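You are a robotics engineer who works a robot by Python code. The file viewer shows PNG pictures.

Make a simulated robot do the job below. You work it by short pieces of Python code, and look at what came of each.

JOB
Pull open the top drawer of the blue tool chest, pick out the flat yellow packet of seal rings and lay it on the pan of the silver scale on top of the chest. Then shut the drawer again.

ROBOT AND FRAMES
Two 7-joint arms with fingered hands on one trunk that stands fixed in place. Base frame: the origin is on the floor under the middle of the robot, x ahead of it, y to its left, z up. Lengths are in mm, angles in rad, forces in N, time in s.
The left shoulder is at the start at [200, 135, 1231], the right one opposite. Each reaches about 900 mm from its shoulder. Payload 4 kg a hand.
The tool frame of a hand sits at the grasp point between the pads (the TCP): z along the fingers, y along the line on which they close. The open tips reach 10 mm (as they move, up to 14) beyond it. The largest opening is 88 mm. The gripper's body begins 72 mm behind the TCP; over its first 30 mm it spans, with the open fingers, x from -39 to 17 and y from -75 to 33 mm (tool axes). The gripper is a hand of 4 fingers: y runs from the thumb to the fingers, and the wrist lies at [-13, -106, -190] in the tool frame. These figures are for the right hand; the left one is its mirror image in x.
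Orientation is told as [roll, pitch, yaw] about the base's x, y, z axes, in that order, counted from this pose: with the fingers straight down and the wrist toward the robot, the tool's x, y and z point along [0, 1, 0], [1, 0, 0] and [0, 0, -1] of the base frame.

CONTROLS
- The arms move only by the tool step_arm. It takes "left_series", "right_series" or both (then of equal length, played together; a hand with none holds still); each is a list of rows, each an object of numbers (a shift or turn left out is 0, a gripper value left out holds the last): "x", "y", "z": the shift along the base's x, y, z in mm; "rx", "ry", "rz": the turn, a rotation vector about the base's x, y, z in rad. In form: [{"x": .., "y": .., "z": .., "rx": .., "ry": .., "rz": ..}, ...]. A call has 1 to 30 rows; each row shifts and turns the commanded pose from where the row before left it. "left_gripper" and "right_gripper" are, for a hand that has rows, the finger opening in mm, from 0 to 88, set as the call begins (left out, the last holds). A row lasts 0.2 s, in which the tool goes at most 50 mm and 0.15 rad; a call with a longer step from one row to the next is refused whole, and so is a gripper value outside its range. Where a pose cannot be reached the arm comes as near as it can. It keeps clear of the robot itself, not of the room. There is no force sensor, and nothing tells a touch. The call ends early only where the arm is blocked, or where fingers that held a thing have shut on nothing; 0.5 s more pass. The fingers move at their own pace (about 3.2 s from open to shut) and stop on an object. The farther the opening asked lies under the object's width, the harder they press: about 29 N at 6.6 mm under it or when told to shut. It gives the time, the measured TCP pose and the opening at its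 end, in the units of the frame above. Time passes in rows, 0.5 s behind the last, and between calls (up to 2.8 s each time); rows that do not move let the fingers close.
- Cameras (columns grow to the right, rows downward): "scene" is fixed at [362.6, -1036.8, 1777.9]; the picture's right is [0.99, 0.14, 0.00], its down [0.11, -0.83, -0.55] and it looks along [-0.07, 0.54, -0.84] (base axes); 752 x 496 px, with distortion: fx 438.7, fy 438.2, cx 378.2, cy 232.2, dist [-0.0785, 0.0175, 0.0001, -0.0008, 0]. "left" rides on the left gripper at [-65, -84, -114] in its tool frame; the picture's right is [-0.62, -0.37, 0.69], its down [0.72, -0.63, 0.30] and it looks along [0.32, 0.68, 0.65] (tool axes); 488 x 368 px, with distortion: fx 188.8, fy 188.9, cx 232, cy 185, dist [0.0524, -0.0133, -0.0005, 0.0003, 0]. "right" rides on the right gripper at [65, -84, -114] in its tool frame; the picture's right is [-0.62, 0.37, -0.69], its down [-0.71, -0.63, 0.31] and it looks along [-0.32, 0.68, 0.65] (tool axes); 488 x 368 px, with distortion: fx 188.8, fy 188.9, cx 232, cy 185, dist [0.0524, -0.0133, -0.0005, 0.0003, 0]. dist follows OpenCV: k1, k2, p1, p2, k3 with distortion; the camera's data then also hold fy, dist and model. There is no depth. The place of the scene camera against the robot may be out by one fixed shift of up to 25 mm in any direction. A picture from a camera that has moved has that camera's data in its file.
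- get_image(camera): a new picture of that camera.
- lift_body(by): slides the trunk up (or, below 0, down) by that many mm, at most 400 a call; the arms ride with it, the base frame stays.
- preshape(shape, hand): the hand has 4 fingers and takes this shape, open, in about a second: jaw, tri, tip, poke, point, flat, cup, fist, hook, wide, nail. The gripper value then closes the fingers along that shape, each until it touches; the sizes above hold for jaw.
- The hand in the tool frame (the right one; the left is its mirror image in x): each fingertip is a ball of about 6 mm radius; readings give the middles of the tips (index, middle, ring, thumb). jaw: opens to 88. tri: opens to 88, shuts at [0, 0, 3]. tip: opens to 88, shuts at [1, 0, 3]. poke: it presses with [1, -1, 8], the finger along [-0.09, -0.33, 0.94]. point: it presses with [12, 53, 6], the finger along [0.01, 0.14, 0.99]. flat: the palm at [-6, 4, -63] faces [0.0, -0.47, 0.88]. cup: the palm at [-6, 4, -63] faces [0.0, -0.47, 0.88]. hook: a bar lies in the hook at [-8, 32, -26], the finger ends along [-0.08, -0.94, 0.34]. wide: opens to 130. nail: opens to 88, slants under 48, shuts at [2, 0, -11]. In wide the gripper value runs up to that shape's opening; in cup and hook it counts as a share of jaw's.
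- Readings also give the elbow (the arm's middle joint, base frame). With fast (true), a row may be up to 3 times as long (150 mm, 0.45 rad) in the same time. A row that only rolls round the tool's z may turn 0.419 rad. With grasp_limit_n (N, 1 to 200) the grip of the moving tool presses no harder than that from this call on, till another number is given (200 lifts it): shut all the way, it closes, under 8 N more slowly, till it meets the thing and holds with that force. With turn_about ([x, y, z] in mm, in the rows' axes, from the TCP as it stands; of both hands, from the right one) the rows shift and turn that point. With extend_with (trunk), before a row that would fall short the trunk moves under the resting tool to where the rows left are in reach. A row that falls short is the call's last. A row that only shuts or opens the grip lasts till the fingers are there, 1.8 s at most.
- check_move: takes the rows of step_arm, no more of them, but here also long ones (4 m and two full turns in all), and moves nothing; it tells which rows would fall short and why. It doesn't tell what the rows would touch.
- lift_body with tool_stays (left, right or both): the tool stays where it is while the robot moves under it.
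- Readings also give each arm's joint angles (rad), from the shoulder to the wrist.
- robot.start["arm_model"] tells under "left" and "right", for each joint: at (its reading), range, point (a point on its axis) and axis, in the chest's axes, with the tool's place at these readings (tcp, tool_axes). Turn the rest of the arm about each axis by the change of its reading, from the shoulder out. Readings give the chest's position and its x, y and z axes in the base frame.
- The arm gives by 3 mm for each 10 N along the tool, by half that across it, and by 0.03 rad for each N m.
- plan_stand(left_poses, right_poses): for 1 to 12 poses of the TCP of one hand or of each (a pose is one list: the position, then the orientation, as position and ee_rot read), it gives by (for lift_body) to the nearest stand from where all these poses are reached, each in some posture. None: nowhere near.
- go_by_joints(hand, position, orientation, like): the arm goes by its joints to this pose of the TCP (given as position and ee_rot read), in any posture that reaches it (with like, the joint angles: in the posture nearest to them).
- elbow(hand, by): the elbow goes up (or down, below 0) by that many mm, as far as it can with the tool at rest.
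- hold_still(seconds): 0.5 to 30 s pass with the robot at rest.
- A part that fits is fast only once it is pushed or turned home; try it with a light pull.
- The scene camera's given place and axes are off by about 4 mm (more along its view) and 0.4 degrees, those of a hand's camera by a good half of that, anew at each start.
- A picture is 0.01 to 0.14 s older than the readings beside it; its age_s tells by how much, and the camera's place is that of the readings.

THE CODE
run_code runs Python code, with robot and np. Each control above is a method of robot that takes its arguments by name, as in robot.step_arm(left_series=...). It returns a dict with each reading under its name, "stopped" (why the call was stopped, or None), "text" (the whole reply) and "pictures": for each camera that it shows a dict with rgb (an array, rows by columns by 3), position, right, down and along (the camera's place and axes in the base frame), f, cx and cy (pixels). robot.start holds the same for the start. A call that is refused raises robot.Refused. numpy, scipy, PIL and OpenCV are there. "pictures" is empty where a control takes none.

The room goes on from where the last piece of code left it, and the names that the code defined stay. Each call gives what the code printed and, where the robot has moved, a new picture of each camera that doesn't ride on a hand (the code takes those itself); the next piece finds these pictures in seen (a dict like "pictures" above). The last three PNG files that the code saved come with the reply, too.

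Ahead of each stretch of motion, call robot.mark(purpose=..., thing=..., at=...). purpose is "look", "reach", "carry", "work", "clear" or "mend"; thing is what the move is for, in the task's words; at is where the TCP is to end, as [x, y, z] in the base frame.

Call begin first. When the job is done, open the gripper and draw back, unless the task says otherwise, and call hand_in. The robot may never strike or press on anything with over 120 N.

Request:
begin()

```text
The code runs in /workdir/runs/start0.
time: 0.0
left_position: [452.8, -87.5, 1172.8]
left_ee_rot: [0.0, 0.003, 0.0]
left_opening: 87.6
left_shape: jaw
left_fingertips: [[-5.5, 49.8, 1.7], [8.9, 50.3, 2.8], [23.0, 49.9, -0.7], [-0.2, -50.3, 1.1]]
left_joint angles: [-0.873, -0.024, 0.086, 2.501, -1.147, 0.569, 1.929]
left_elbow: [215.4, 110.3, 1592.5]
right_position: [355.2, -490.4, 1163.7]
right_ee_rot: [0.001, 0.002, 0.001]
right_opening: 87.5
right_shape: jaw
right_fingertips: [[5.1, 49.1, 2.3], [-9.2, 50.0, 2.4], [-22.7, 49.9, 0.2], [-0.1, -50.2, 1.7]]
right_joint angles: [1.506, 0.265, 0.079, 2.152, 0.885, 0.846, -2.079]
right_elbow: [209.6, -266.3, 1568.7]
trunk travel left (down, up): [-686.0, 84.0]
chest position: [200.4, -0.6, 1229.9]
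chest axes: [[1.0, -0.0004, -0.0009], [0.0004, 1.0, 0.0004], [0.0009, -0.0004, 1.0]]
at 0 s; pictures: scene
```

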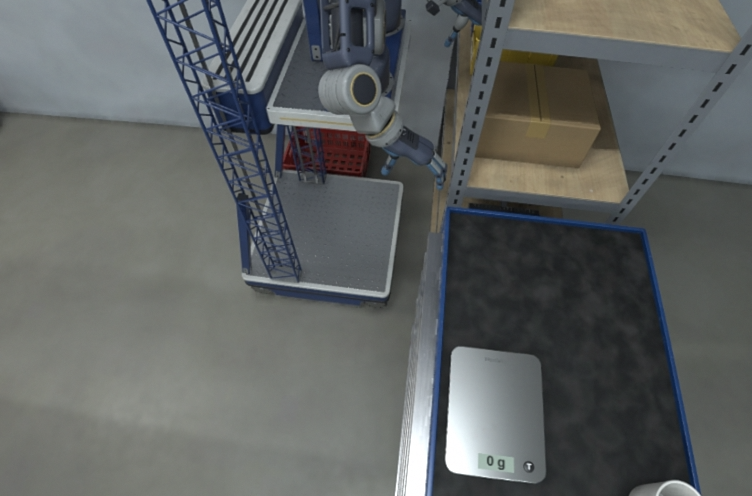

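```python
import cv2, json
from PIL import Image
print(robot.start.keys())
print(robot.start['text'])
print(robot.start['arm_model'])
P={}
for c in ['scene','left','right']:
    r=robot.get_image(camera=c)
    p=r['pictures'][c]; P[c]=p
    print(c,{k:v for k,v in p.items() if k!='rgb'})
    im=Image.fromarray(p['rgb']); im=im.resize((im.width*2,im.height*2),Image.LANCZOS); im.save(f'{c}0.png')
```

```text
dict_keys(['stopped', 'text', 'time', 'left_position', 'left_ee_rot', 'left_opening', 'left_shape', 'left_fingertips', 'left_joint angles', 'left_elbow', 'right_position', 'right_ee_rot', 'right_opening', 'right_shape', 'right_fingertips', 'right_joint angles', 'right_elbow', 'trunk travel left (down, up)', 'chest position', 'chest axes', 'pictures', 'arm_model'])
time: 0.0
left_position: [452.8, -87.5, 1172.8]
left_ee_rot: [0.0, 0.003, 0.0]
left_opening: 87.6
left_shape: jaw
left_fingertips: [[-5.5, 49.8, 1.7], [8.9, 50.3, 2.8], [23.0, 49.9, -0.7], [-0.2, -50.3, 1.1]]
left_joint angles: [-0.873, -0.024, 0.086, 2.501, -1.147, 0.569, 1.929]
left_elbow: [215.4, 110.3, 1592.5]
right_position: [355.2, -490.4, 1163.7]
right_ee_rot: [0.001, 0.002, 0.001]
right_opening: 87.5
right_shape: jaw
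right_fingertips: [[5.1, 49.1, 2.3], [-9.2, 50.0, 2.4], [-22.7, 49.9, 0.2], [-0.1, -50.2, 1.7]]
right_joint angles: [1.506, 0.265, 0.079, 2.152, 0.885, 0.846, -2.079]
right_elbow: [209.6, -266.3, 1568.7]
trunk travel left (down, up): [-686.0, 84.0]
chest position: [200.4, -0.6, 1229.9]
chest axes: [[1.0, -0.0004, -0.0009], [0.0004, 1.0, 0.0004], [0.0009, -0.0004, 1.0]]
{'left': {'at': [-0.87284, -0.02461, 0.0857, 2.50036, -1.14616, 0.56863, 1.92824], 'range': [[-2.16421, 2.16421], [-1.46608, 2.05949], [-2.56563, 2.56563], [0.03491, 2.56563], [-2.86234, 2.86234], [-2.00713, 2.00713], [-3.00197, 3.00197]], 'point': [[-1.0, 135.5, -149.6], [-1.1, 135.5, 0.4], [-3.0, 137.6, 108.5], [14.1, 112.2, 361.6], [67.3, 36.7, 304.1], [144.9, -73.0, 133.3], [187.1, -73.0, 77.5]], 'axis': [[-0.0009, 0.0004, 1.0], [0.7661, 0.6427, 0.0004], [0.0167, -0.0192, -0.9997], [0.8183, 0.5748, 0.0026], [-0.3571, 0.5048, 0.7859], [0.7476, -0.35, 0.5645], [-0.6025, 0.0005, 0.7982]], 'slides': [False, False, False, False, False, False, False], 'tcp': [251.0, -85.7, -56.4], 'tool_axes': [[0.0004, 1.0, -0.0004], [1.0, -0.0004, 0.0008], [0.0008, -0.0004, -1.0]]}, 'right': {'at': [1.50692, 0.26564, 0.07871, 2.15129, 0.88401, 0.84666, -2.07799], 'range': [[-2.16421, 2.16421], [-1.46608, 2.05949], [-2.56563, 2.56563], [0.03491, 2.56563], [-2.86234, 2.86234], [-2.00713, 2.00713], [-3.00197, 3.00197]], 'point': [[-1.0, -134.5, -149.5], [-1.1, -134.5, 0.5], [0.6, -162.8, 104.9], [9.8, -264.1, 338.7], [24.2, -358.6, 286.8], [47.8, -501.0, 124.3], [90.0, -501.0, 68.4]], 'axis': [[0.0009, -0.0004, -1.0], [0.998, 0.0639, 0.0009], [0.0159, -0.2616, 0.9651], [0.99, 0.1395, 0.0215], [0.1086, -0.6552, -0.7476], [0.6974, -0.4857, 0.5269], [0.6025, -0.0007, -0.7981]], 'slides': [False, False, False, False, False, False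, False], 'tcp': [153.9, -488.5, -65.4], 'tool_axes': [[0.0004, 1.0, -0.0005], [1.0, -0.0004, 0.0009], [0.0009, -0.0005, -1.0]]}}
scene {'position': array([  362.6, -1036.8,  1777.9]), 'right': array([0.9908, 0.1353, 0.    ]), 'down': array([ 0.1134, -0.8307, -0.545 ]), 'along': array([-0.0737,  0.54  , -0.8384]), 'f': 438.7, 'cx': 378.2, 'cy': 232.2, 'fy': 438.2, 'dist': array([-0.0785,  0.0175,  0.0001, -0.0008,  0.    ]), 'model': 'radial', 'age_s': 0.101}
left {'position': array([ 368.8, -152.9, 1285.9]), 'right': array([-0.3703, -0.6192, -0.6925]), 'down': array([-0.6298,  0.7153, -0.3027]), 'along': array([ 0.6828,  0.3241, -0.6549]), 'f': 188.8, 'cx': 232.0, 'cy': 185.0, 'fy': 188.9, 'dist': array([ 0.0524, -0.0133, -0.0005,  0.0003,  0.    ]), 'model': 'radial', 'age_s': 0.113}
right {'position': array([ 272.4, -426.3, 1276. ]), 'right': array([ 0.3678, -0.6203,  0.6928]), 'down': array([-0.6315, -0.7135, -0.3036]), 'along': array([ 0.6826, -0.3258, -0.6541]), 'f': 188.8, 'cx': 232.0, 'cy': 185.0, 'fy': 188.9, 'dist': array([ 0.0524, -0.0133, -0.0005,  0.0003,  0.    ]), 'model': 'radial', 'age_s': 0.118}
at 0 s; pictures: scene0.png, left0.png, right0.png
```

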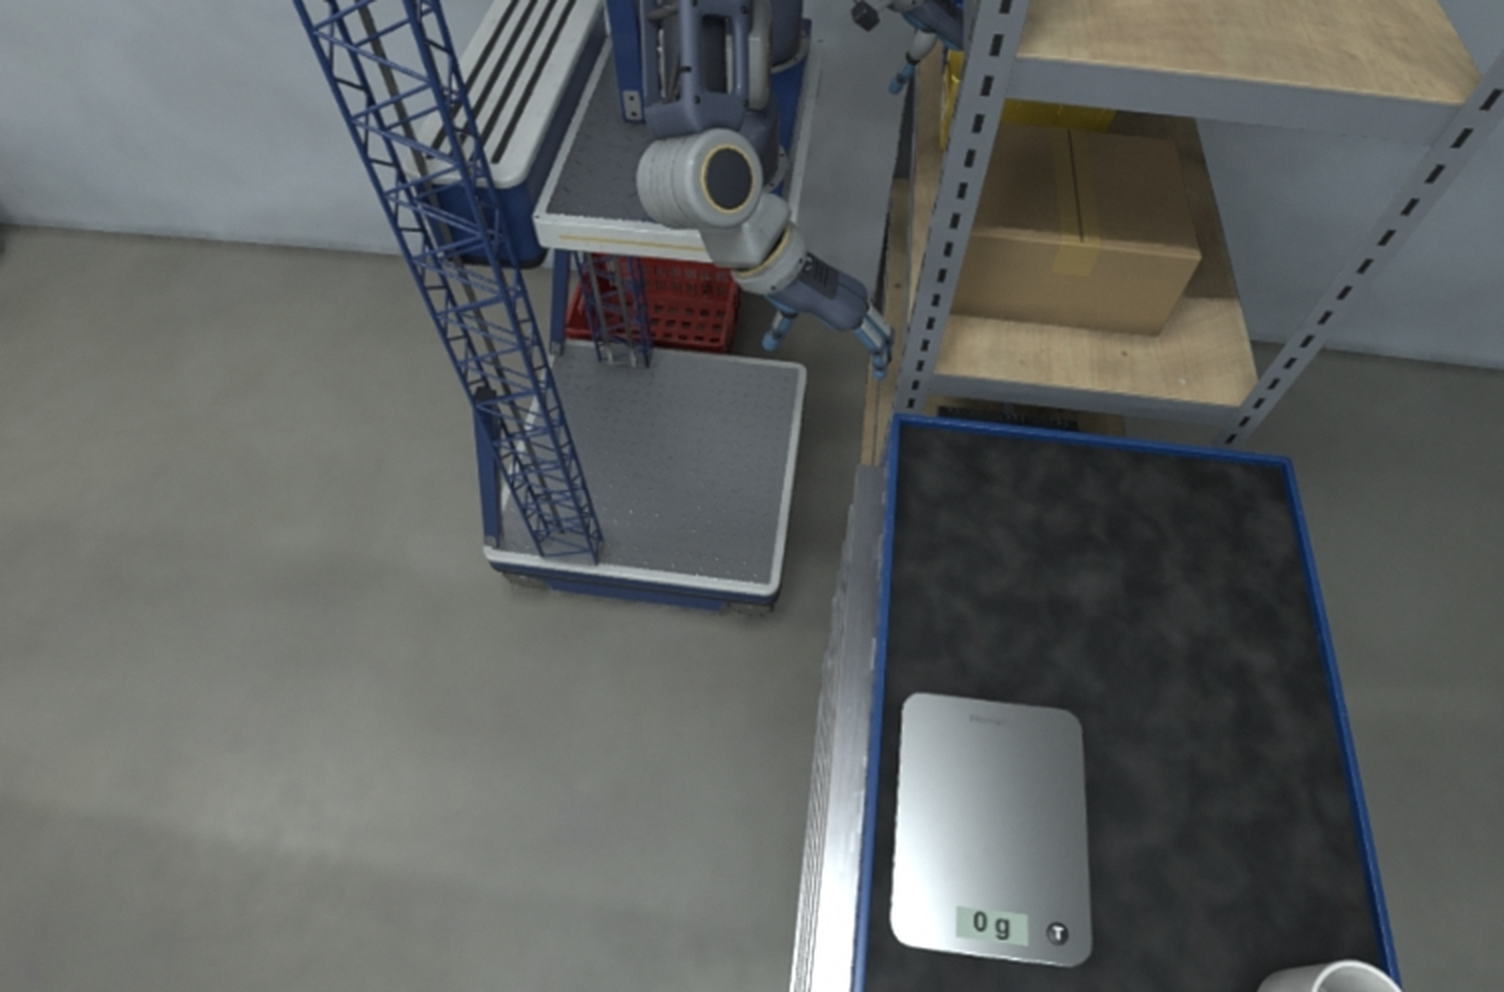

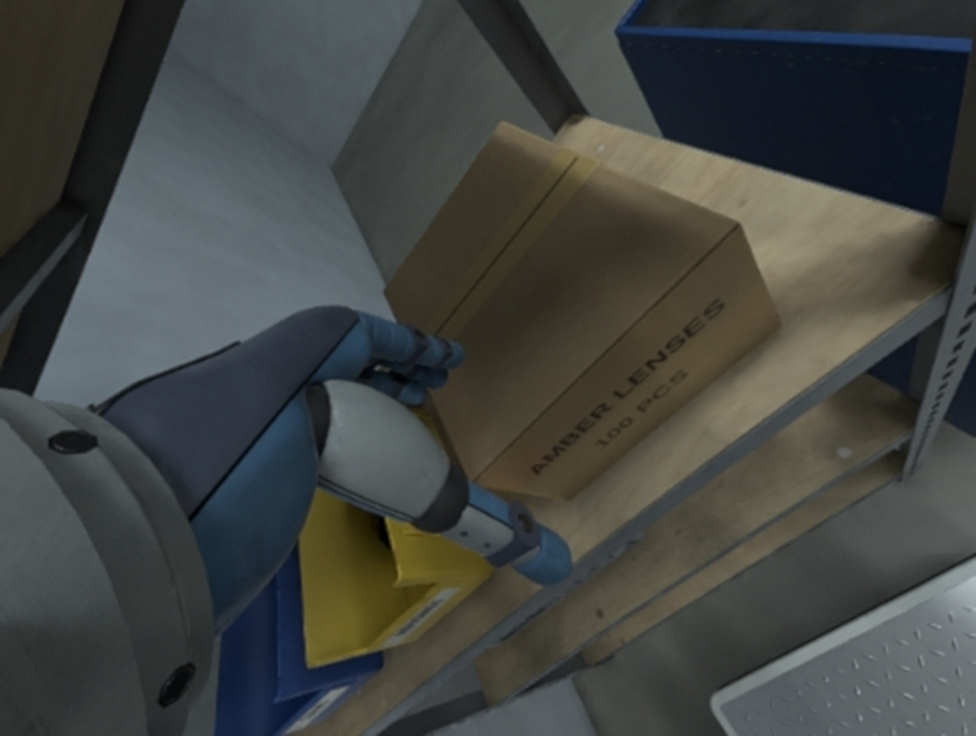

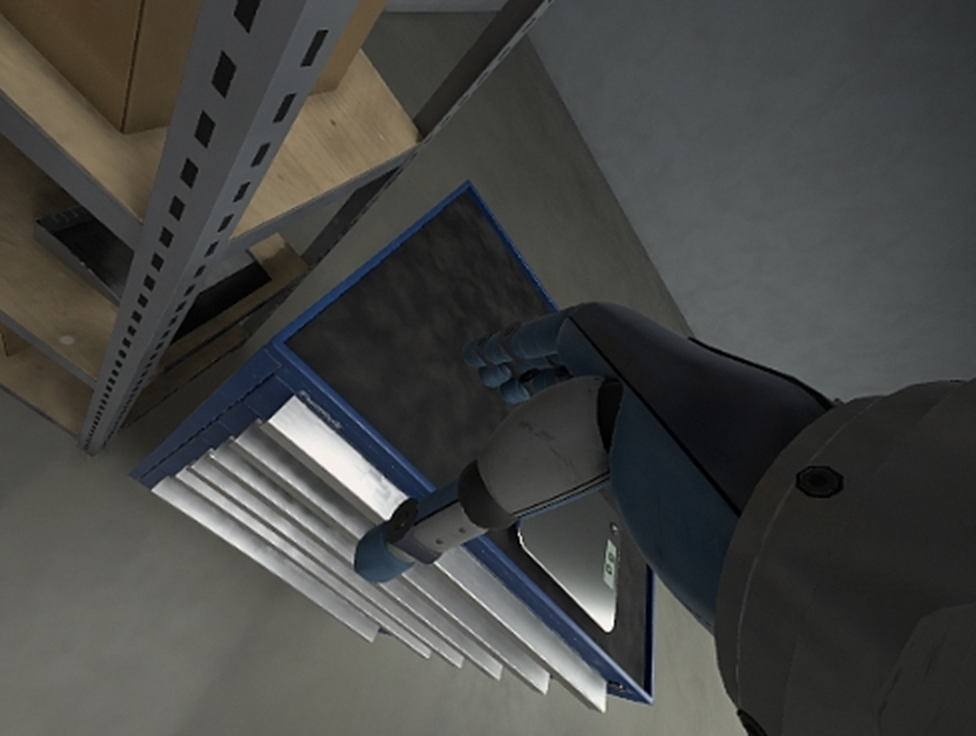

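```python
def K(p): return np.array([[p['f'],0,p['cx']],[0,p['fy'],p['cy']],[0,0,1.]])
def Rc(p):
    R=np.array([p['right'],p['down'],p['along']],float)
    u,s,vt=np.linalg.svd(R); return u@vt
def ray(p,u,v):
    n=cv2.undistortPointsIter(np.array([[[u,v]]],float),K(p),np.array(p['dist'],float),None,None,(3,100,1e-9))[0,0]
    d=Rc(p).T@np.array([n[0],n[1],1.]); return np.array(p['position'],float),d/np.linalg.norm(d)
def proj(p,X):
    X=np.atleast_2d(np.array(X,float)); c=(X-p['position'])@Rc(p).T
    uv,_=cv2.projectPoints(c,np.zeros(3),np.zeros(3),K(p),np.array(p['dist'],float)); return uv[:,0]
def tri(obs):
    A=np.zeros((3,3));b=np.zeros(3);L=[]
    for p,u,v in obs:
        o,d=ray(p,u,v);M=np.eye(3)-np.outer(d,d);A+=M;b+=M@o;L.append((o,M))
    X=np.linalg.solve(A,b); return X.round(1),[round(float(np.linalg.norm(M@(X-o))),1) for o,M in L]
def onplane(p,u,v,ax,val):
    o,d=ray(p,u,v); return (o+d*(val-o[ax])/d[ax]).round(1)
from PIL import ImageDraw
def crop(p,box,s,name,gamma=1.0,grid=10,pts=None):
    a=p['rgb'].astype(float)/255; a=(a**gamma*255).astype(np.uint8)
    im=Image.fromarray(a).crop(box); im=im.resize((im.width*s,im.height*s),Image.BICUBIC)
    d=ImageDraw.Draw(im)
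    if grid:
        for u in range((box[0]//grid+1)*grid,box[2],grid):
            x=(u-box[0]+.5)*s; d.line([x,0,x,6],fill=(255,255,0)); d.text((x+1,6),str(u),fill=(255,255,0))
        for v in range((box[1]//grid+1)*grid,box[3],grid):
            y=(v-box[1]+.5)*s; d.line([0,y,6,y],fill=(255,255,0)); d.text((7,y-4),str(v),fill=(255,255,0))
    if pts is not None:
        for u,v in pts:
            x=(u-box[0]+.5)*s;y=(v-box[1]+.5)*s; d.ellipse([x-3,y-3,x+3,y+3],outline=(255,0,0))
    im.save(name)
crop(P['right'],(50,150,210,290),7,'a.png',0.7)
crop(P['right'],(210,250,350,368),8,'b.png',0.7)
crop(P['scene'],(380,190,560,496),4,'c.png',0.8,20)
S=P['scene'];R0=P['right']
print(tri([(S,447.5,207.5),(R0,136,171)]))
print(tri([(S,645,228.5),(R0,234.5,90),(P['left'],308,15.5)]))
```

```text
(array([ 444. , -416.3,  958.9]), [4.4, 4.4])
(array([ 899.6, -415. ,  962.6]), [3.2, 3.6, 0.8])
at 0 s; pictures: a.png, b.png, c.png
```

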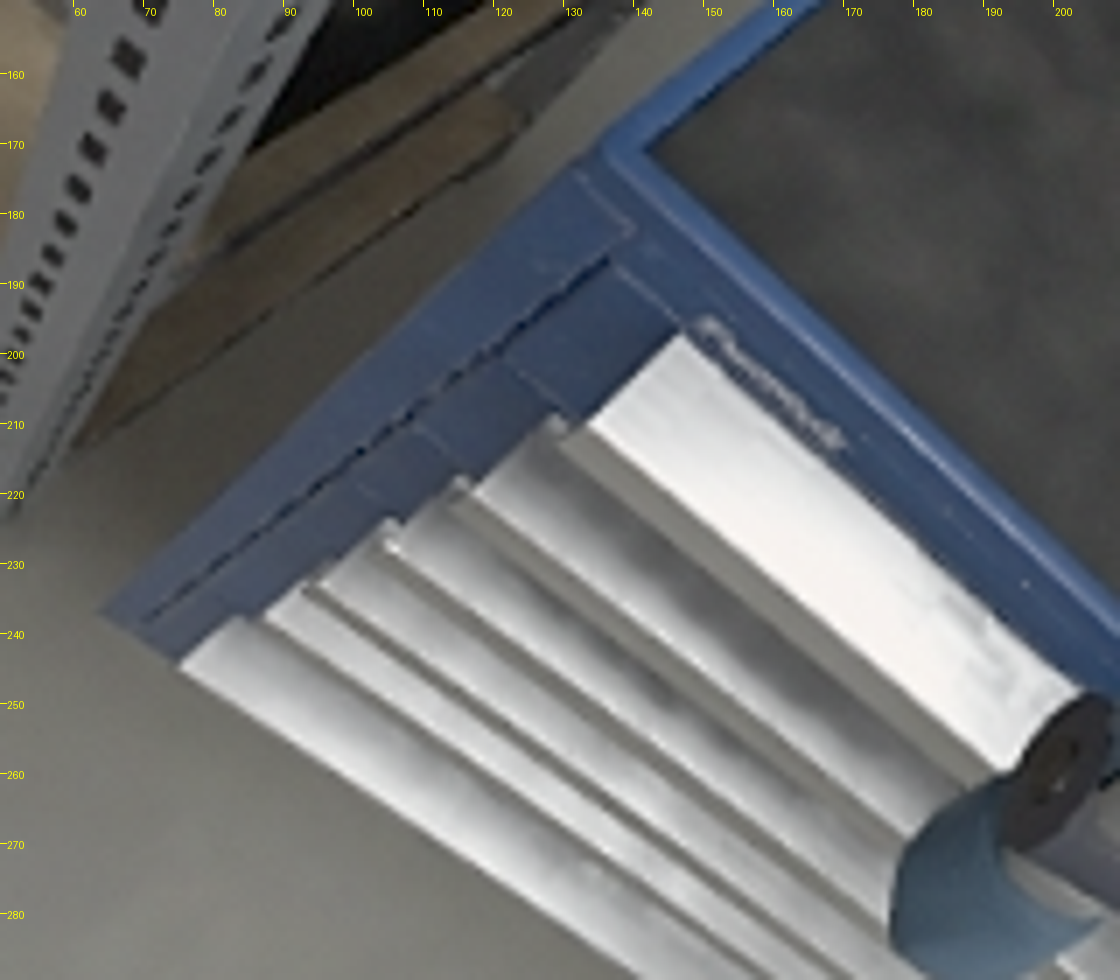

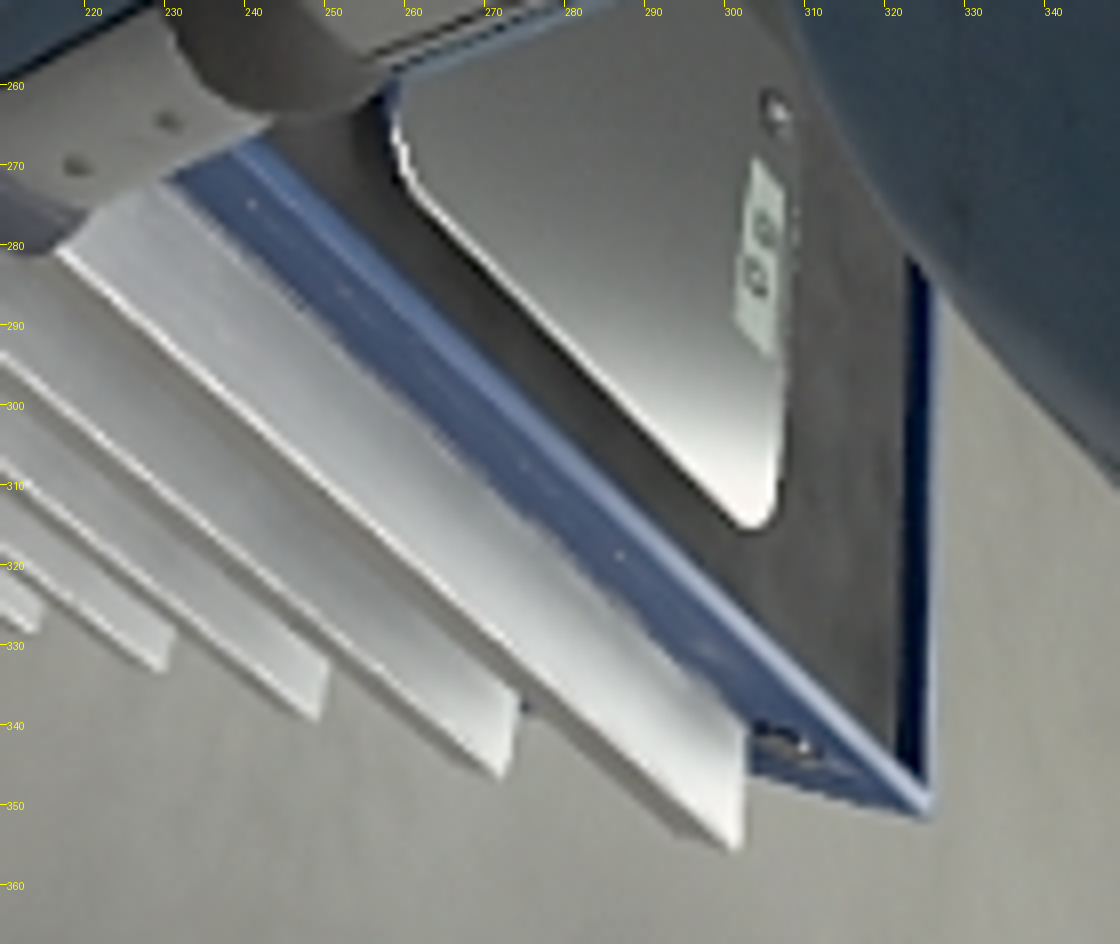

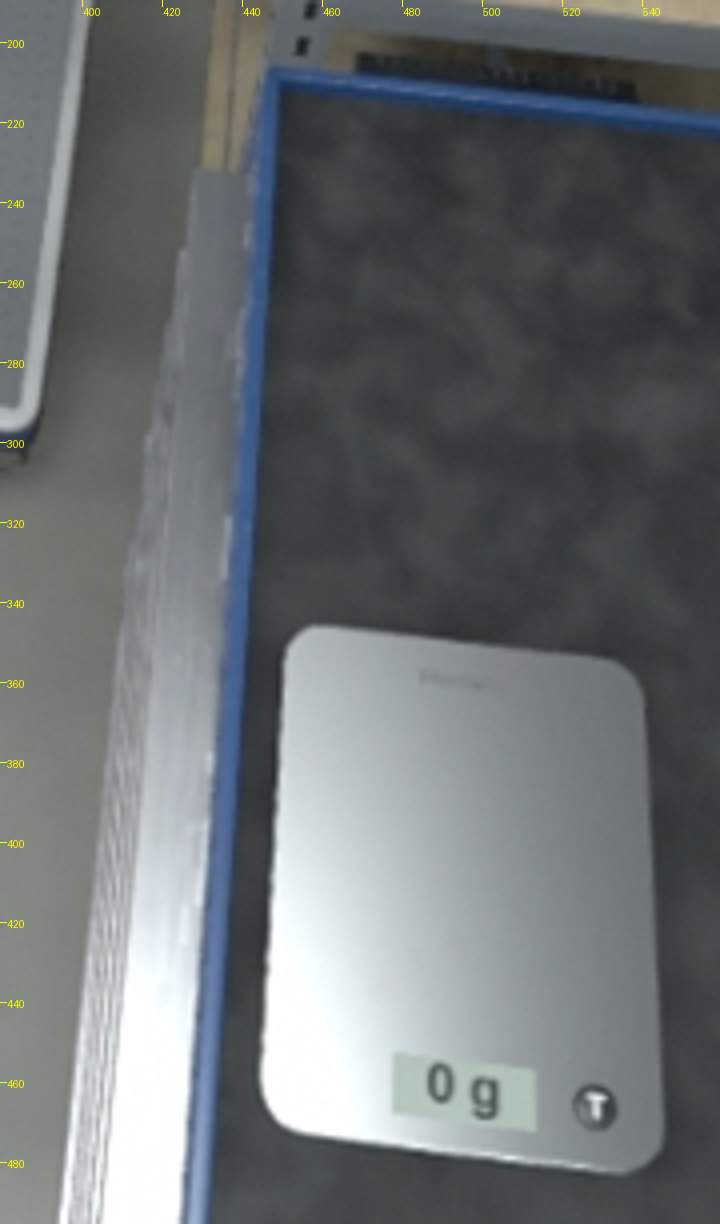

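```python
print('T button',tri([(S,528,465.5),(R0,306.5,263.5)]))
print('0',tri([(S,489.5,460),(R0,304,284)]))
print('disp corner',tri([(S,477.5,452.5),(R0,301.2,289)]))
print('disp corner',tri([(S,513.5,456.5),(R0,303.7,269)]))
print('pull outer corner',tri([(S,428.5,231.7),(R0,133,210)]))
for z in (955,960,965):
    print(z,'top FL',onplane(R0,136,170,2,z),'FR',onplane(R0,325.5,351,2,z),'BL',onplane(R0,234.5,90,2,z),' scene',onplane(S,446.5,206.5,2,z),onplane(S,425.5,495,2,z),onplane(S,645.5,228,2,z),onplane(S,699,490,2,z))
for x in (435,440,445):
    print(x,'pull root L',onplane(R0,147,197,0,x),'R',onplane(R0,302.5,340,0,x),'drawer corner',onplane(R0,136.5,186.5,0,x),onplane(R0,122,201,0,x),onplane(R0,108.5,210,0,x),onplane(R0,100,217,0,x),'2nd pull',onplane(R0,128.5,209,0,x),onplane(R0,274,336,0,x),'3rd',onplane(R0,250.5,332,0,x),'bottom',onplane(R0,63.5,237,0,x))
for z in (890,900,910,920):
    print(z,[onplane(R0,*q,2,z) for q in [(147,197),(133,210),(302.5,340),(301.5,355.5)]],onplane(S,428.5,231.7,2,z),onplane(S,404.5,495,2,z))
```

```text
T button (array([ 607. , -941.5,  970.3]), [4.7, 4.7])
0 (array([ 542.6, -940.6,  969.5]), [4.7, 4.7])
disp corner (array([ 522.7, -931. ,  968.5]), [5.1, 5.1])
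disp corner (array([ 582.5, -930.4,  969.8]), [4.3, 4.3])
pull outer corner (array([ 407.8, -461.6,  916.1]), [4.7, 4.7])
955 top FL [ 452.  -412.6  955. ] FR [  450.8 -1104.2   955. ] BL [ 922.3 -413.1  955. ]  scene [ 438.4 -414.3  955. ] [  437.2 -1007.1   955. ] [ 903.3 -411.3  955. ] [ 900.1 -950.   955. ]
960 top FL [ 449.2 -412.9  960. ] FR [  448.  -1093.6   960. ] BL [ 912.2 -413.3  960. ]  scene [ 437.9 -418.1  960. ] [  436.8 -1007.3   960. ] [ 900.  -415.1  960. ] [ 896.8 -950.5  960. ]
965 top FL [ 446.4 -413.1  965. ] FR [  445.2 -1083.1   965. ] BL [ 902.1 -413.5  965. ]  scene [ 437.5 -421.9  965. ] [  436.3 -1007.4   965. ] [ 896.7 -418.9  965. ] [ 893.5 -951.   965. ]
435 pull root L [ 435.  -458.3  942.5] R [  435.  -1006.7   941.1] drawer corner [ 435.  -433.3  945.7] [ 435.  -437.8  857.9] [ 435.  -435.5  768.2] [ 435.  -436.2  688.5] 2nd pull [ 435.  -458.5  847.4] [  435.  -1035.7   831.4] 3rd [  435.  -1058.6   717.5] bottom [ 435.  -409.9  171.3]
440 pull root L [ 440.  -459.3  932.2] R [  440.  -1024.5   930.8] drawer corner [ 440.  -433.6  935.6] [ 440.  -438.1  845. ] [ 440.  -435.7  752.6] [ 440.  -436.5  670.5] 2nd pull [ 440.  -459.4  834.2] [  440.  -1054.4   817.8] 3rd [  440.  -1078.1   700.3] bottom [ 440.  -409.4  137.4]
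445 pull root L [ 445.  -460.2  922. ] R [  445.  -1042.4   920.5] drawer corner [ 445.  -433.8  925.4] [ 445.  -438.5  832.2] [ 445. -436.  737.] [ 445.  -436.8  652.4] 2nd pull [ 445.  -460.4  821. ] [  445.  -1073.1   804.1] 3rd [  445.  -1097.5   683.1] bottom [ 445.  -408.9  103.4]
890 [array([ 460.6, -463.3,  890. ]), array([ 422.7, -462.3,  890. ]), array([  459.8, -1095.2,   890. ]), array([  423. , -1096.7,   890. ])] [ 404.9 -447.   890. ] [  406.2 -1009.5   890. ]
900 [array([ 455.7, -462.4,  900. ]), array([ 418.8, -461.3,  900. ]), array([  454.9, -1077.9,   900. ]), array([  419.1, -1079.4,   900. ])] [ 404.4 -453.7  900. ] [  405.7 -1009.8   900. ]
910 [array([ 450.8, -461.4,  910. ]), array([ 414.9, -460.4,  910. ]), array([  450.1, -1060.6,   910. ]), array([  415.2, -1062. ,   910. ])] [ 403.9 -460.3  910. ] [  405.2 -1010.1   910. ]
920 [array([ 446. , -460.4,  920. ]), array([ 411. , -459.5,  920. ]), array([  445.2, -1043.2,   920. ]), array([  411.3, -1044.6,   920. ])] [ 403.5 -467.   920. ] [  404.7 -1010.4   920. ]
at 0 s; pictures: none, as the robot has not moved
```

```python
from scipy.spatial.transform import Rotation as Rot
B=np.array([[0,1,0],[1,0,0],[0,0,-1.]]).T
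def Rtool(e): return Rot.from_euler('xyz',e).as_matrix()@B
def tips(r,h): return np.array(r[h+'_position'])+np.array(r[h+'_fingertips'])@Rtool(r[h+'_ee_rot']).T
tr=tips(robot.start,'right');tl=tips(robot.start,'left')
print(tr,proj(S,tr),proj(S,tl))
crop(S,(370,140,460,200),12,'a.png',0.7,10,proj(S,tr))
crop(S,(420,0,490,60),12,'b.png',0.7,10,proj(S,tl))
crop(R0,(160,140,310,310),6,'c.png',0.7,10,proj(R0,tr))
```

```text
[[ 404.29018516 -485.2486098  1161.3069058 ]
 [ 405.2042542  -499.54759573 1161.19080609]
 [ 405.12212964 -513.04987785 1163.37750062]
 [ 304.99682361 -490.54850319 1162.10030418]] [[440.61326101 169.04522136]
 [440.67063842 174.96613836]
 [440.35356237 179.80052622]
 [387.22016752 165.33010164]] [[491.74439193  45.85007891]
 [491.75299686  42.75007342]
 [491.78323735  38.02077577]
 [449.25899032  40.25794144]]
at 0 s; pictures: a.png, b.png, c.png
```

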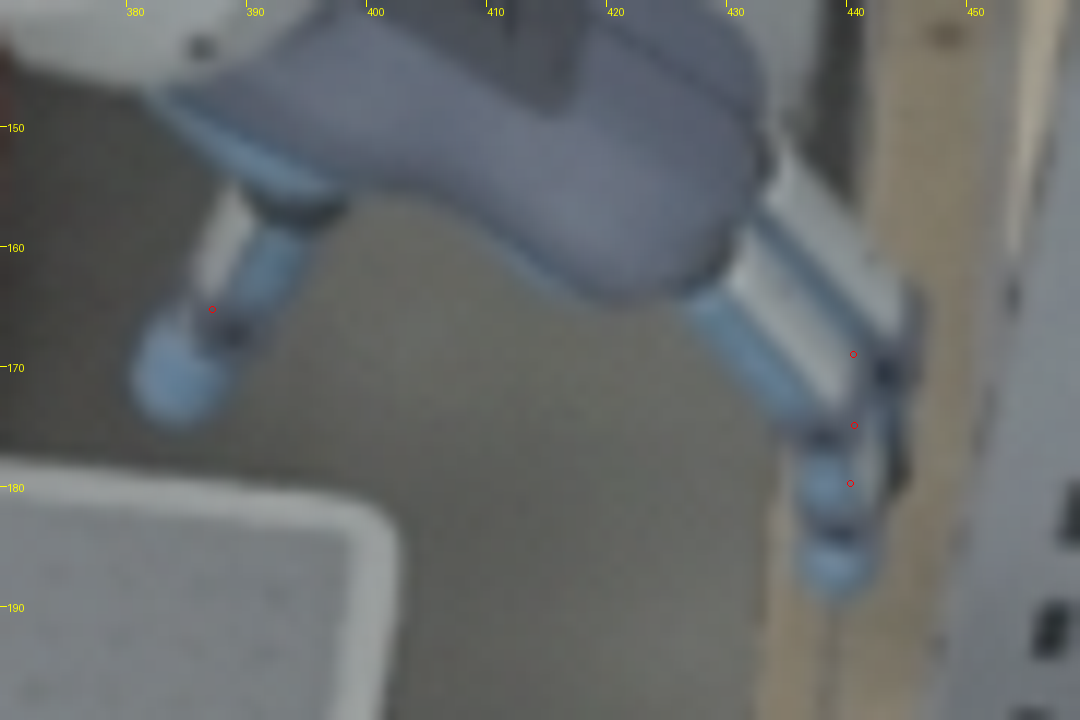

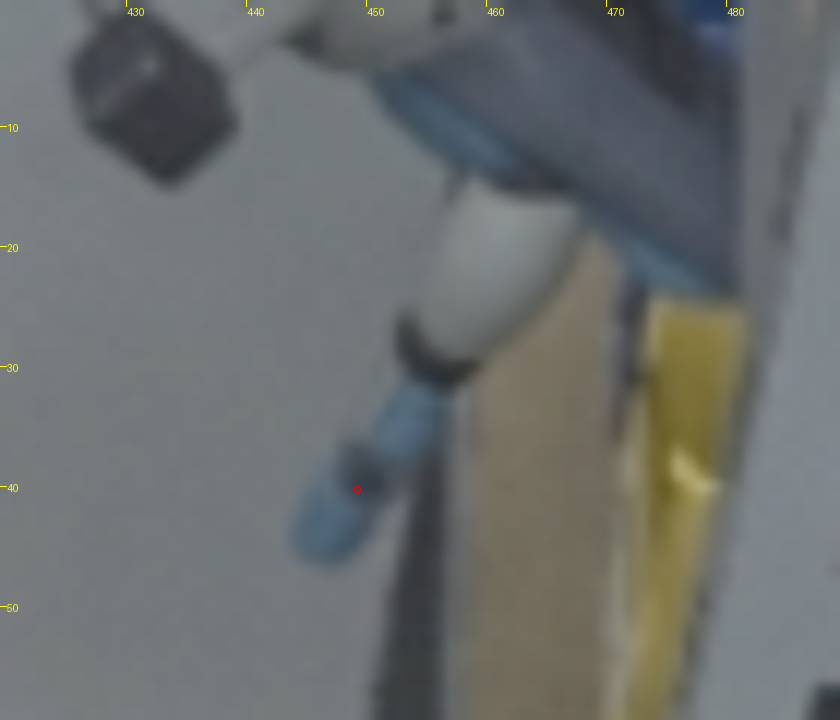

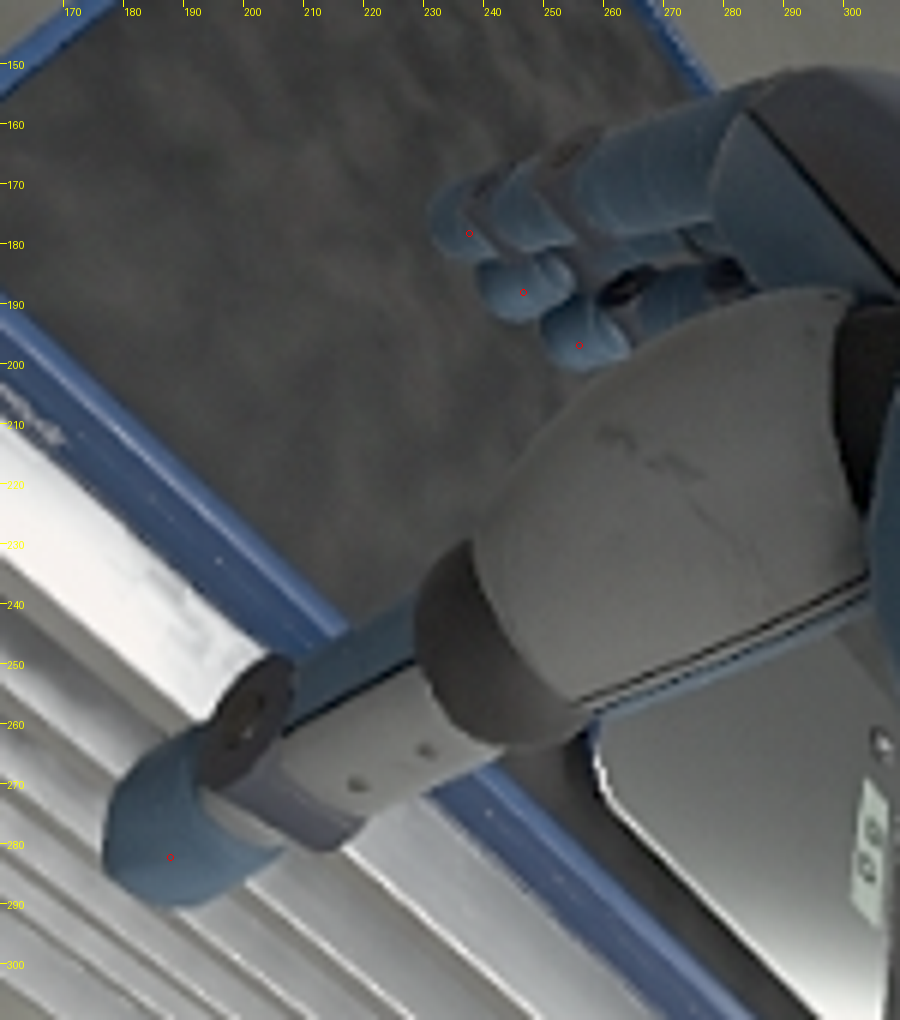

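```python
from scipy.optimize import least_squares
def adj(p,t,w):
    q=dict(p); R=Rot.from_rotvec(w).as_matrix()
    q['position']=np.array(p['position'])+t
    for k in('right','down','along'): q[k]=R@np.array(p[k])
    return q
L0=P['left']
known=[(tr[3],(384.3,171.5)),(tr[2],(439.2,186.3)),(tl[3],(446.6,44.3))]
pairs=[((528,465.5),(306.5,263.5),None),((489.5,460),(304,284),None),((477.5,452.5),(301.2,289),None),((513.5,456.5),(303.7,269),None),((428.5,231.7),(133,210),None),((446.3,206.3),(135.5,169.5),None),((646,228),(234.5,90),(308,15.5))]
X0=np.array([tri([(S,*a),(R0,*b)])[0] for a,b,c in pairs])
def res(x):
    s=adj(S,x[:3],x[3:6]); r=adj(R0,x[6:9],x[9:12]); X=x[12:].reshape(-1,3); o=[]
    for k,uv in known: o+=list((proj(s,k)[0]-uv)/0.8)
    for Xi,(a,b,c) in zip(X,pairs):
        o+=list((proj(s,Xi)[0]-a)/.5)+list((proj(r,Xi)[0]-b)/.5)
        if c: o+=list((proj(L0,Xi)[0]-c)/1.2)
    o+=[(X[5,2]-X[6,2])/1]+list((X[:3,2]-X[3,2])/1)
    o+=list(x[:3]/12)+list(x[3:6]/.005)+list(x[6:9]/1.5)+list(x[9:12]/.003)
    return np.array(o)
sol=least_squares(res,np.r_[np.zeros(12),X0.ravel()],x_scale='jac')
np.set_printoptions(suppress=True,precision=3)
print(sol.x[:12],sol.cost);print(sol.x[12:].reshape(-1,3))
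SC=sol.x[:6].copy()
def fixS(p): return adj(p,SC[:3],SC[3:])
S1=fixS(S); R1=adj(R0,sol.x[6:9],sol.x[9:12])
zp=sol.x[12:].reshape(-1,3)[4,2]; zt=sol.x[12:].reshape(-1,3)[5,2]; zs=sol.x[12:].reshape(-1,3)[1,2]
print([onplane(R1,*q,2,zp) for q in [(147,197),(133,210),(302.5,340),(301.5,355.5)]],onplane(S1,404.5,495,2,zp))
print('top',onplane(R1,325.5,351,2,zt),onplane(S1,425.5,495,2,zt))
xo=sol.x[12:].reshape(-1,3)[4,0]
print('lip bottom',onplane(R1,128.7,212.7,0,xo),onplane(R1,295,354,0,xo),'2nd',onplane(R1,117,218.7,0,xo),onplane(R1,272,346.5,0,xo),'3rd',onplane(R1,249,339.5,0,xo))
print('scale',[onplane(S1,*q,2,zs) for q in [(451,345),(540,355),(547,484),(444,472)]])
print('mug',onplane(S1,680,482,2,zt+95))
print('shelf post',onplane(S1,455,200,0,460),onplane(R1,45,228,2,0),onplane(R1,39,220,2,0))
```

```text
[ 4.921 16.332 -2.409  0.001  0.004 -0.002 -2.507  1.136  0.318  0.002
  0.    -0.   ] 9.844498906983395
[[ 601.802 -927.997  976.173]
 [ 538.129 -926.627  975.967]
 [ 518.335 -917.059  975.601]
 [ 577.754 -916.872  975.981]
 [ 405.504 -456.791  928.068]
 [ 440.35  -410.442  970.482]
 [ 893.944 -410.801  969.997]]
[array([ 439.6, -457.8,  928.1]), array([ 405.4, -456.8,  928.1]), array([  438.1, -1025.5,   928.1]), array([  405.1, -1026.8,   928.1])] [ 405.8 -993.7  928.1]
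top [  438.9 -1067.2   970.5] [ 437.4 -990.8  970.5]
lip bottom [ 405.5 -457.   906.2] [  405.5 -1033.7   905.2] 2nd [ 405.5 -455.   843.4] [  405.5 -1030.7   831.7] 3rd [  405.5 -1031.7   739.6]
scale [array([ 464. , -736.7,  976. ]), array([ 630.6, -735.8,  976. ]), array([ 632.1, -952.5,  976. ]), array([ 464.1, -953.8,  976. ])]
mug [ 800.8 -937.9 1065.5]
shelf post [ 460.  -378.2  956.1] [ 447.4 -321.     0. ] [ 460.2 -277.8   -0. ]
at 0 s; pictures: none, as the robot has not moved
```

```python
st=robot.start
T0=np.array(st['right_position']);Rt=Rtool(st['right_ee_rot'])
for n,q in dict(base=(428,164),knuck=(426,161),pip=(437.5,176),dip=(439.5,183.5),tip=(439.2,186.3)).items():
    print(n,Rt.T@(onplane(S1,*q,1,-513)-T0))
for n,q in dict(ip=(200.5,260.5),mid=(238,245),b=(295,200),tip=(188,282)).items():
    print('thumb',n,Rt.T@(onplane(R0,*q,1,-490)-T0))
AM=st['arm_model']['right']; CH=np.array(st['chest position'])
at=np.array(AM['at']);pts=np.array(AM['point']);axs=np.array(AM['axis']);rng=np.array(AM['range'])
def fk(q,ch=None):
    ch=CH if ch is None else ch
    R=np.eye(3);t=np.zeros(3);J=[]
    for i in range(7):
        J.append(R@pts[i]+t+ch)
        Ri=Rot.from_rotvec(axs[i]/np.linalg.norm(axs[i])*(q[i]-at[i])).as_matrix()
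        t=t+R@(pts[i]-Ri@pts[i]);R=R@Ri
    return R@np.array(AM['tcp'])+t+ch,R@np.array(AM['tool_axes']).T,np.array(J)
def ik(p,Rm,q0,w=1.0,ch=None):
    def f(q):
        a,b,_=fk(q,ch); return np.r_[a-p,300*Rot.from_matrix(b@Rm.T).as_rotvec(),w*(q-q0)]
    s=least_squares(f,np.clip(q0,rng[:,0]+.021,rng[:,1]-.021),bounds=(rng[:,0]+.02,rng[:,1]-.02))
    return s.x,np.linalg.norm(s.fun[:6])
def eul(Rm): return Rot.from_matrix(Rm@B.T).as_euler('xyz')
def Rup(a):  # palm up, tool z toward +x raised by a
    z=np.array([np.cos(a),0,np.sin(a)]);y=np.array([np.sin(a),0,-np.cos(a)]);return np.c_[np.cross(y,z),y,z]
def Rdn(a):  # fingers above, thumb below, tool z toward +x raised by a
    z=np.array([np.cos(a),0,np.sin(a)]);y=-np.array([np.sin(a),0,-np.cos(a)]);return np.c_[np.cross(y,z),y,z]
rs=np.random.RandomState(0)
for name,Rm in [('up20',Rup(.35)),('up0',Rup(0)),('dn0',Rdn(0)),('dn-20',Rdn(-.35))]:
  for y in (-560,-650,-740):
    for x in (420,150):
        best=[]
        for k in range(8):
            q,e=ik(np.array([x,y,925.]),Rm,np.r_[1.5,1,0,1.5,rs.uniform(-2.5,2.5),rs.uniform(-1.5,1.5),rs.uniform(-2.5,2.5)],w=.5)
            best.append((round(e),-np.min(np.minimum(q-rng[:,0],rng[:,1]-q)),k,q))
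        best.sort(); print(name,y,x,best[0][0],best[0][3].round(2))
```

```text
base [-22.572  26.868 -54.776]
knuck [-22.561  22.854 -61.668]
pip [-22.619  46.024 -26.615]
dip [-22.645  51.763  -7.026]
tip [-22.653  52.079   0.773]
thumb ip [  0.436 -36.     -0.328]
thumb mid [  0.459 -27.662 -31.044]
thumb b [  0.465  -1.127 -63.697]
thumb tip [  0.449 -50.198   0.901]
up20 -560 420 0 [1.68 1.35 0.14 1.75 1.47 1.14 0.06]
up20 -560 150 0 [ 1.98  1.42 -0.23  1.45  1.14  1.6   0.16]
up20 -650 420 0 [1.75 1.44 0.28 1.39 1.23 1.08 0.4 ]
up20 -650 150 0 [ 1.91  1.55 -0.28  1.03 -1.87 -1.72 -2.7 ]
up20 -740 420 0 [ 1.56  1.61 -0.    0.84  1.39  1.34  0.72]
up20 -740 150 15 [ 1.96  1.87 -0.29  0.22 -1.74 -1.78 -2.2 ]
up0 -560 420 0 [ 1.48  1.15 -0.02  1.89  1.58  0.94  0.13]
up0 -560 150 0 [ 1.72  1.3  -0.52  1.65  1.3   1.46  0.09]
up0 -650 420 0 [1.6  1.24 0.13 1.54 1.24 0.86 0.5 ]
up0 -650 150 0 [ 1.72  1.39 -0.51  1.28  1.32  1.53  0.37]
up0 -740 420 0 [1.55 1.4  0.06 1.05 1.1  1.03 0.83]
up0 -740 150 0 [ 1.79  1.62 -0.55  0.64  1.39  1.62  0.76]
dn0 -560 420 0 [ 1.85  1.84  0.48  1.21 -1.89 -1.81  0.24]
dn0 -560 150 74 [ 2.14  1.71  0.22  1.16 -1.97 -1.99  0.42]
dn0 -650 420 0 [ 1.71  1.99  0.56  0.63 -1.78 -1.86  0.64]
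dn0 -650 150 45 [ 2.14  2.04  0.81  0.43  0.95  1.99 -2.14]
dn0 -740 420 48 [ 1.53  2.04  0.01  0.26 -1.04 -1.86  0.93]
dn0 -740 150 81 [ 2.06  2.04  0.73  0.26 -1.99 -1.99  1.12]
dn-20 -560 420 0 [ 1.86  1.6   0.38  1.47 -1.86 -1.52  0.17]
dn-20 -560 150 5 [ 2.14  1.61  0.06  1.16  1.12  1.99 -2.77]
dn-20 -650 420 0 [ 1.76  1.69  0.36  1.04 -1.8  -1.61  0.47]
dn-20 -650 150 2 [ 2.14  1.9   0.46  0.46 -2.15 -1.99  0.89]
dn-20 -740 420 17 [ 1.57  1.97  0.1   0.22 -1.43 -1.69  0.96]
dn-20 -740 150 57 [ 2.05  1.95  0.56  0.22 -2.11 -1.91  1.06]
at 0 s; pictures: none, as the robot has not moved
```

```python
robot.mark(purpose='reach',thing='pull of the top drawer',at=[370,-650,910])
r=robot.preshape(shape='hook',hand='right')
print(r['text'])
p=robot.get_image(camera='right')['pictures']['right']
s=fixS(robot.get_image(camera='scene')['pictures']['scene'])
crop(s,(350,120,460,200),10,'a.png',0.7,10,proj(s,tips(r,'right')))
crop(p,(0,0,488,368),2,'b.png',0.7,50,proj(p,tips(r,'right')))
```

```text
time: 1.6
left_position: [452.8, -87.0, 1173.1]
left_ee_rot: [0.002, 0.003, 0.0]
left_opening: 87.6
left_shape: jaw
left_fingertips: [[-5.5, 49.8, 1.7], [8.9, 50.3, 2.8], [23.0, 49.9, -0.7], [-0.2, -50.3, 1.1]]
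left_joint angles: [-0.873, -0.026, 0.086, 2.499, -1.143, 0.569, 1.923]
left_elbow: [217.7, 113.6, 1591.7]
right_position: [355.3, -489.9, 1163.9]
right_ee_rot: [0.001, 0.002, 0.001]
right_opening: 40.1
right_shape: hook
right_fingertips: [[6.5, 28.4, -12.5], [-8.7, 32.1, -7.6], [-23.8, 28.3, -11.0], [41.0, 41.3, -36.1]]
right_joint angles: [1.506, 0.265, 0.079, 2.152, 0.883, 0.846, -2.077]
right_elbow: [211.4, -263.7, 1569.3]
trunk travel left (down, up): [-686.0, 84.0]
chest position: [200.4, -0.5, 1229.9]
chest axes: [[1.0, 0.0, -0.0009], [0.0, 1.0, 0.0004], [0.0009, -0.0004, 1.0]]
at 2 s; pictures: scene, a.png, b.png
```

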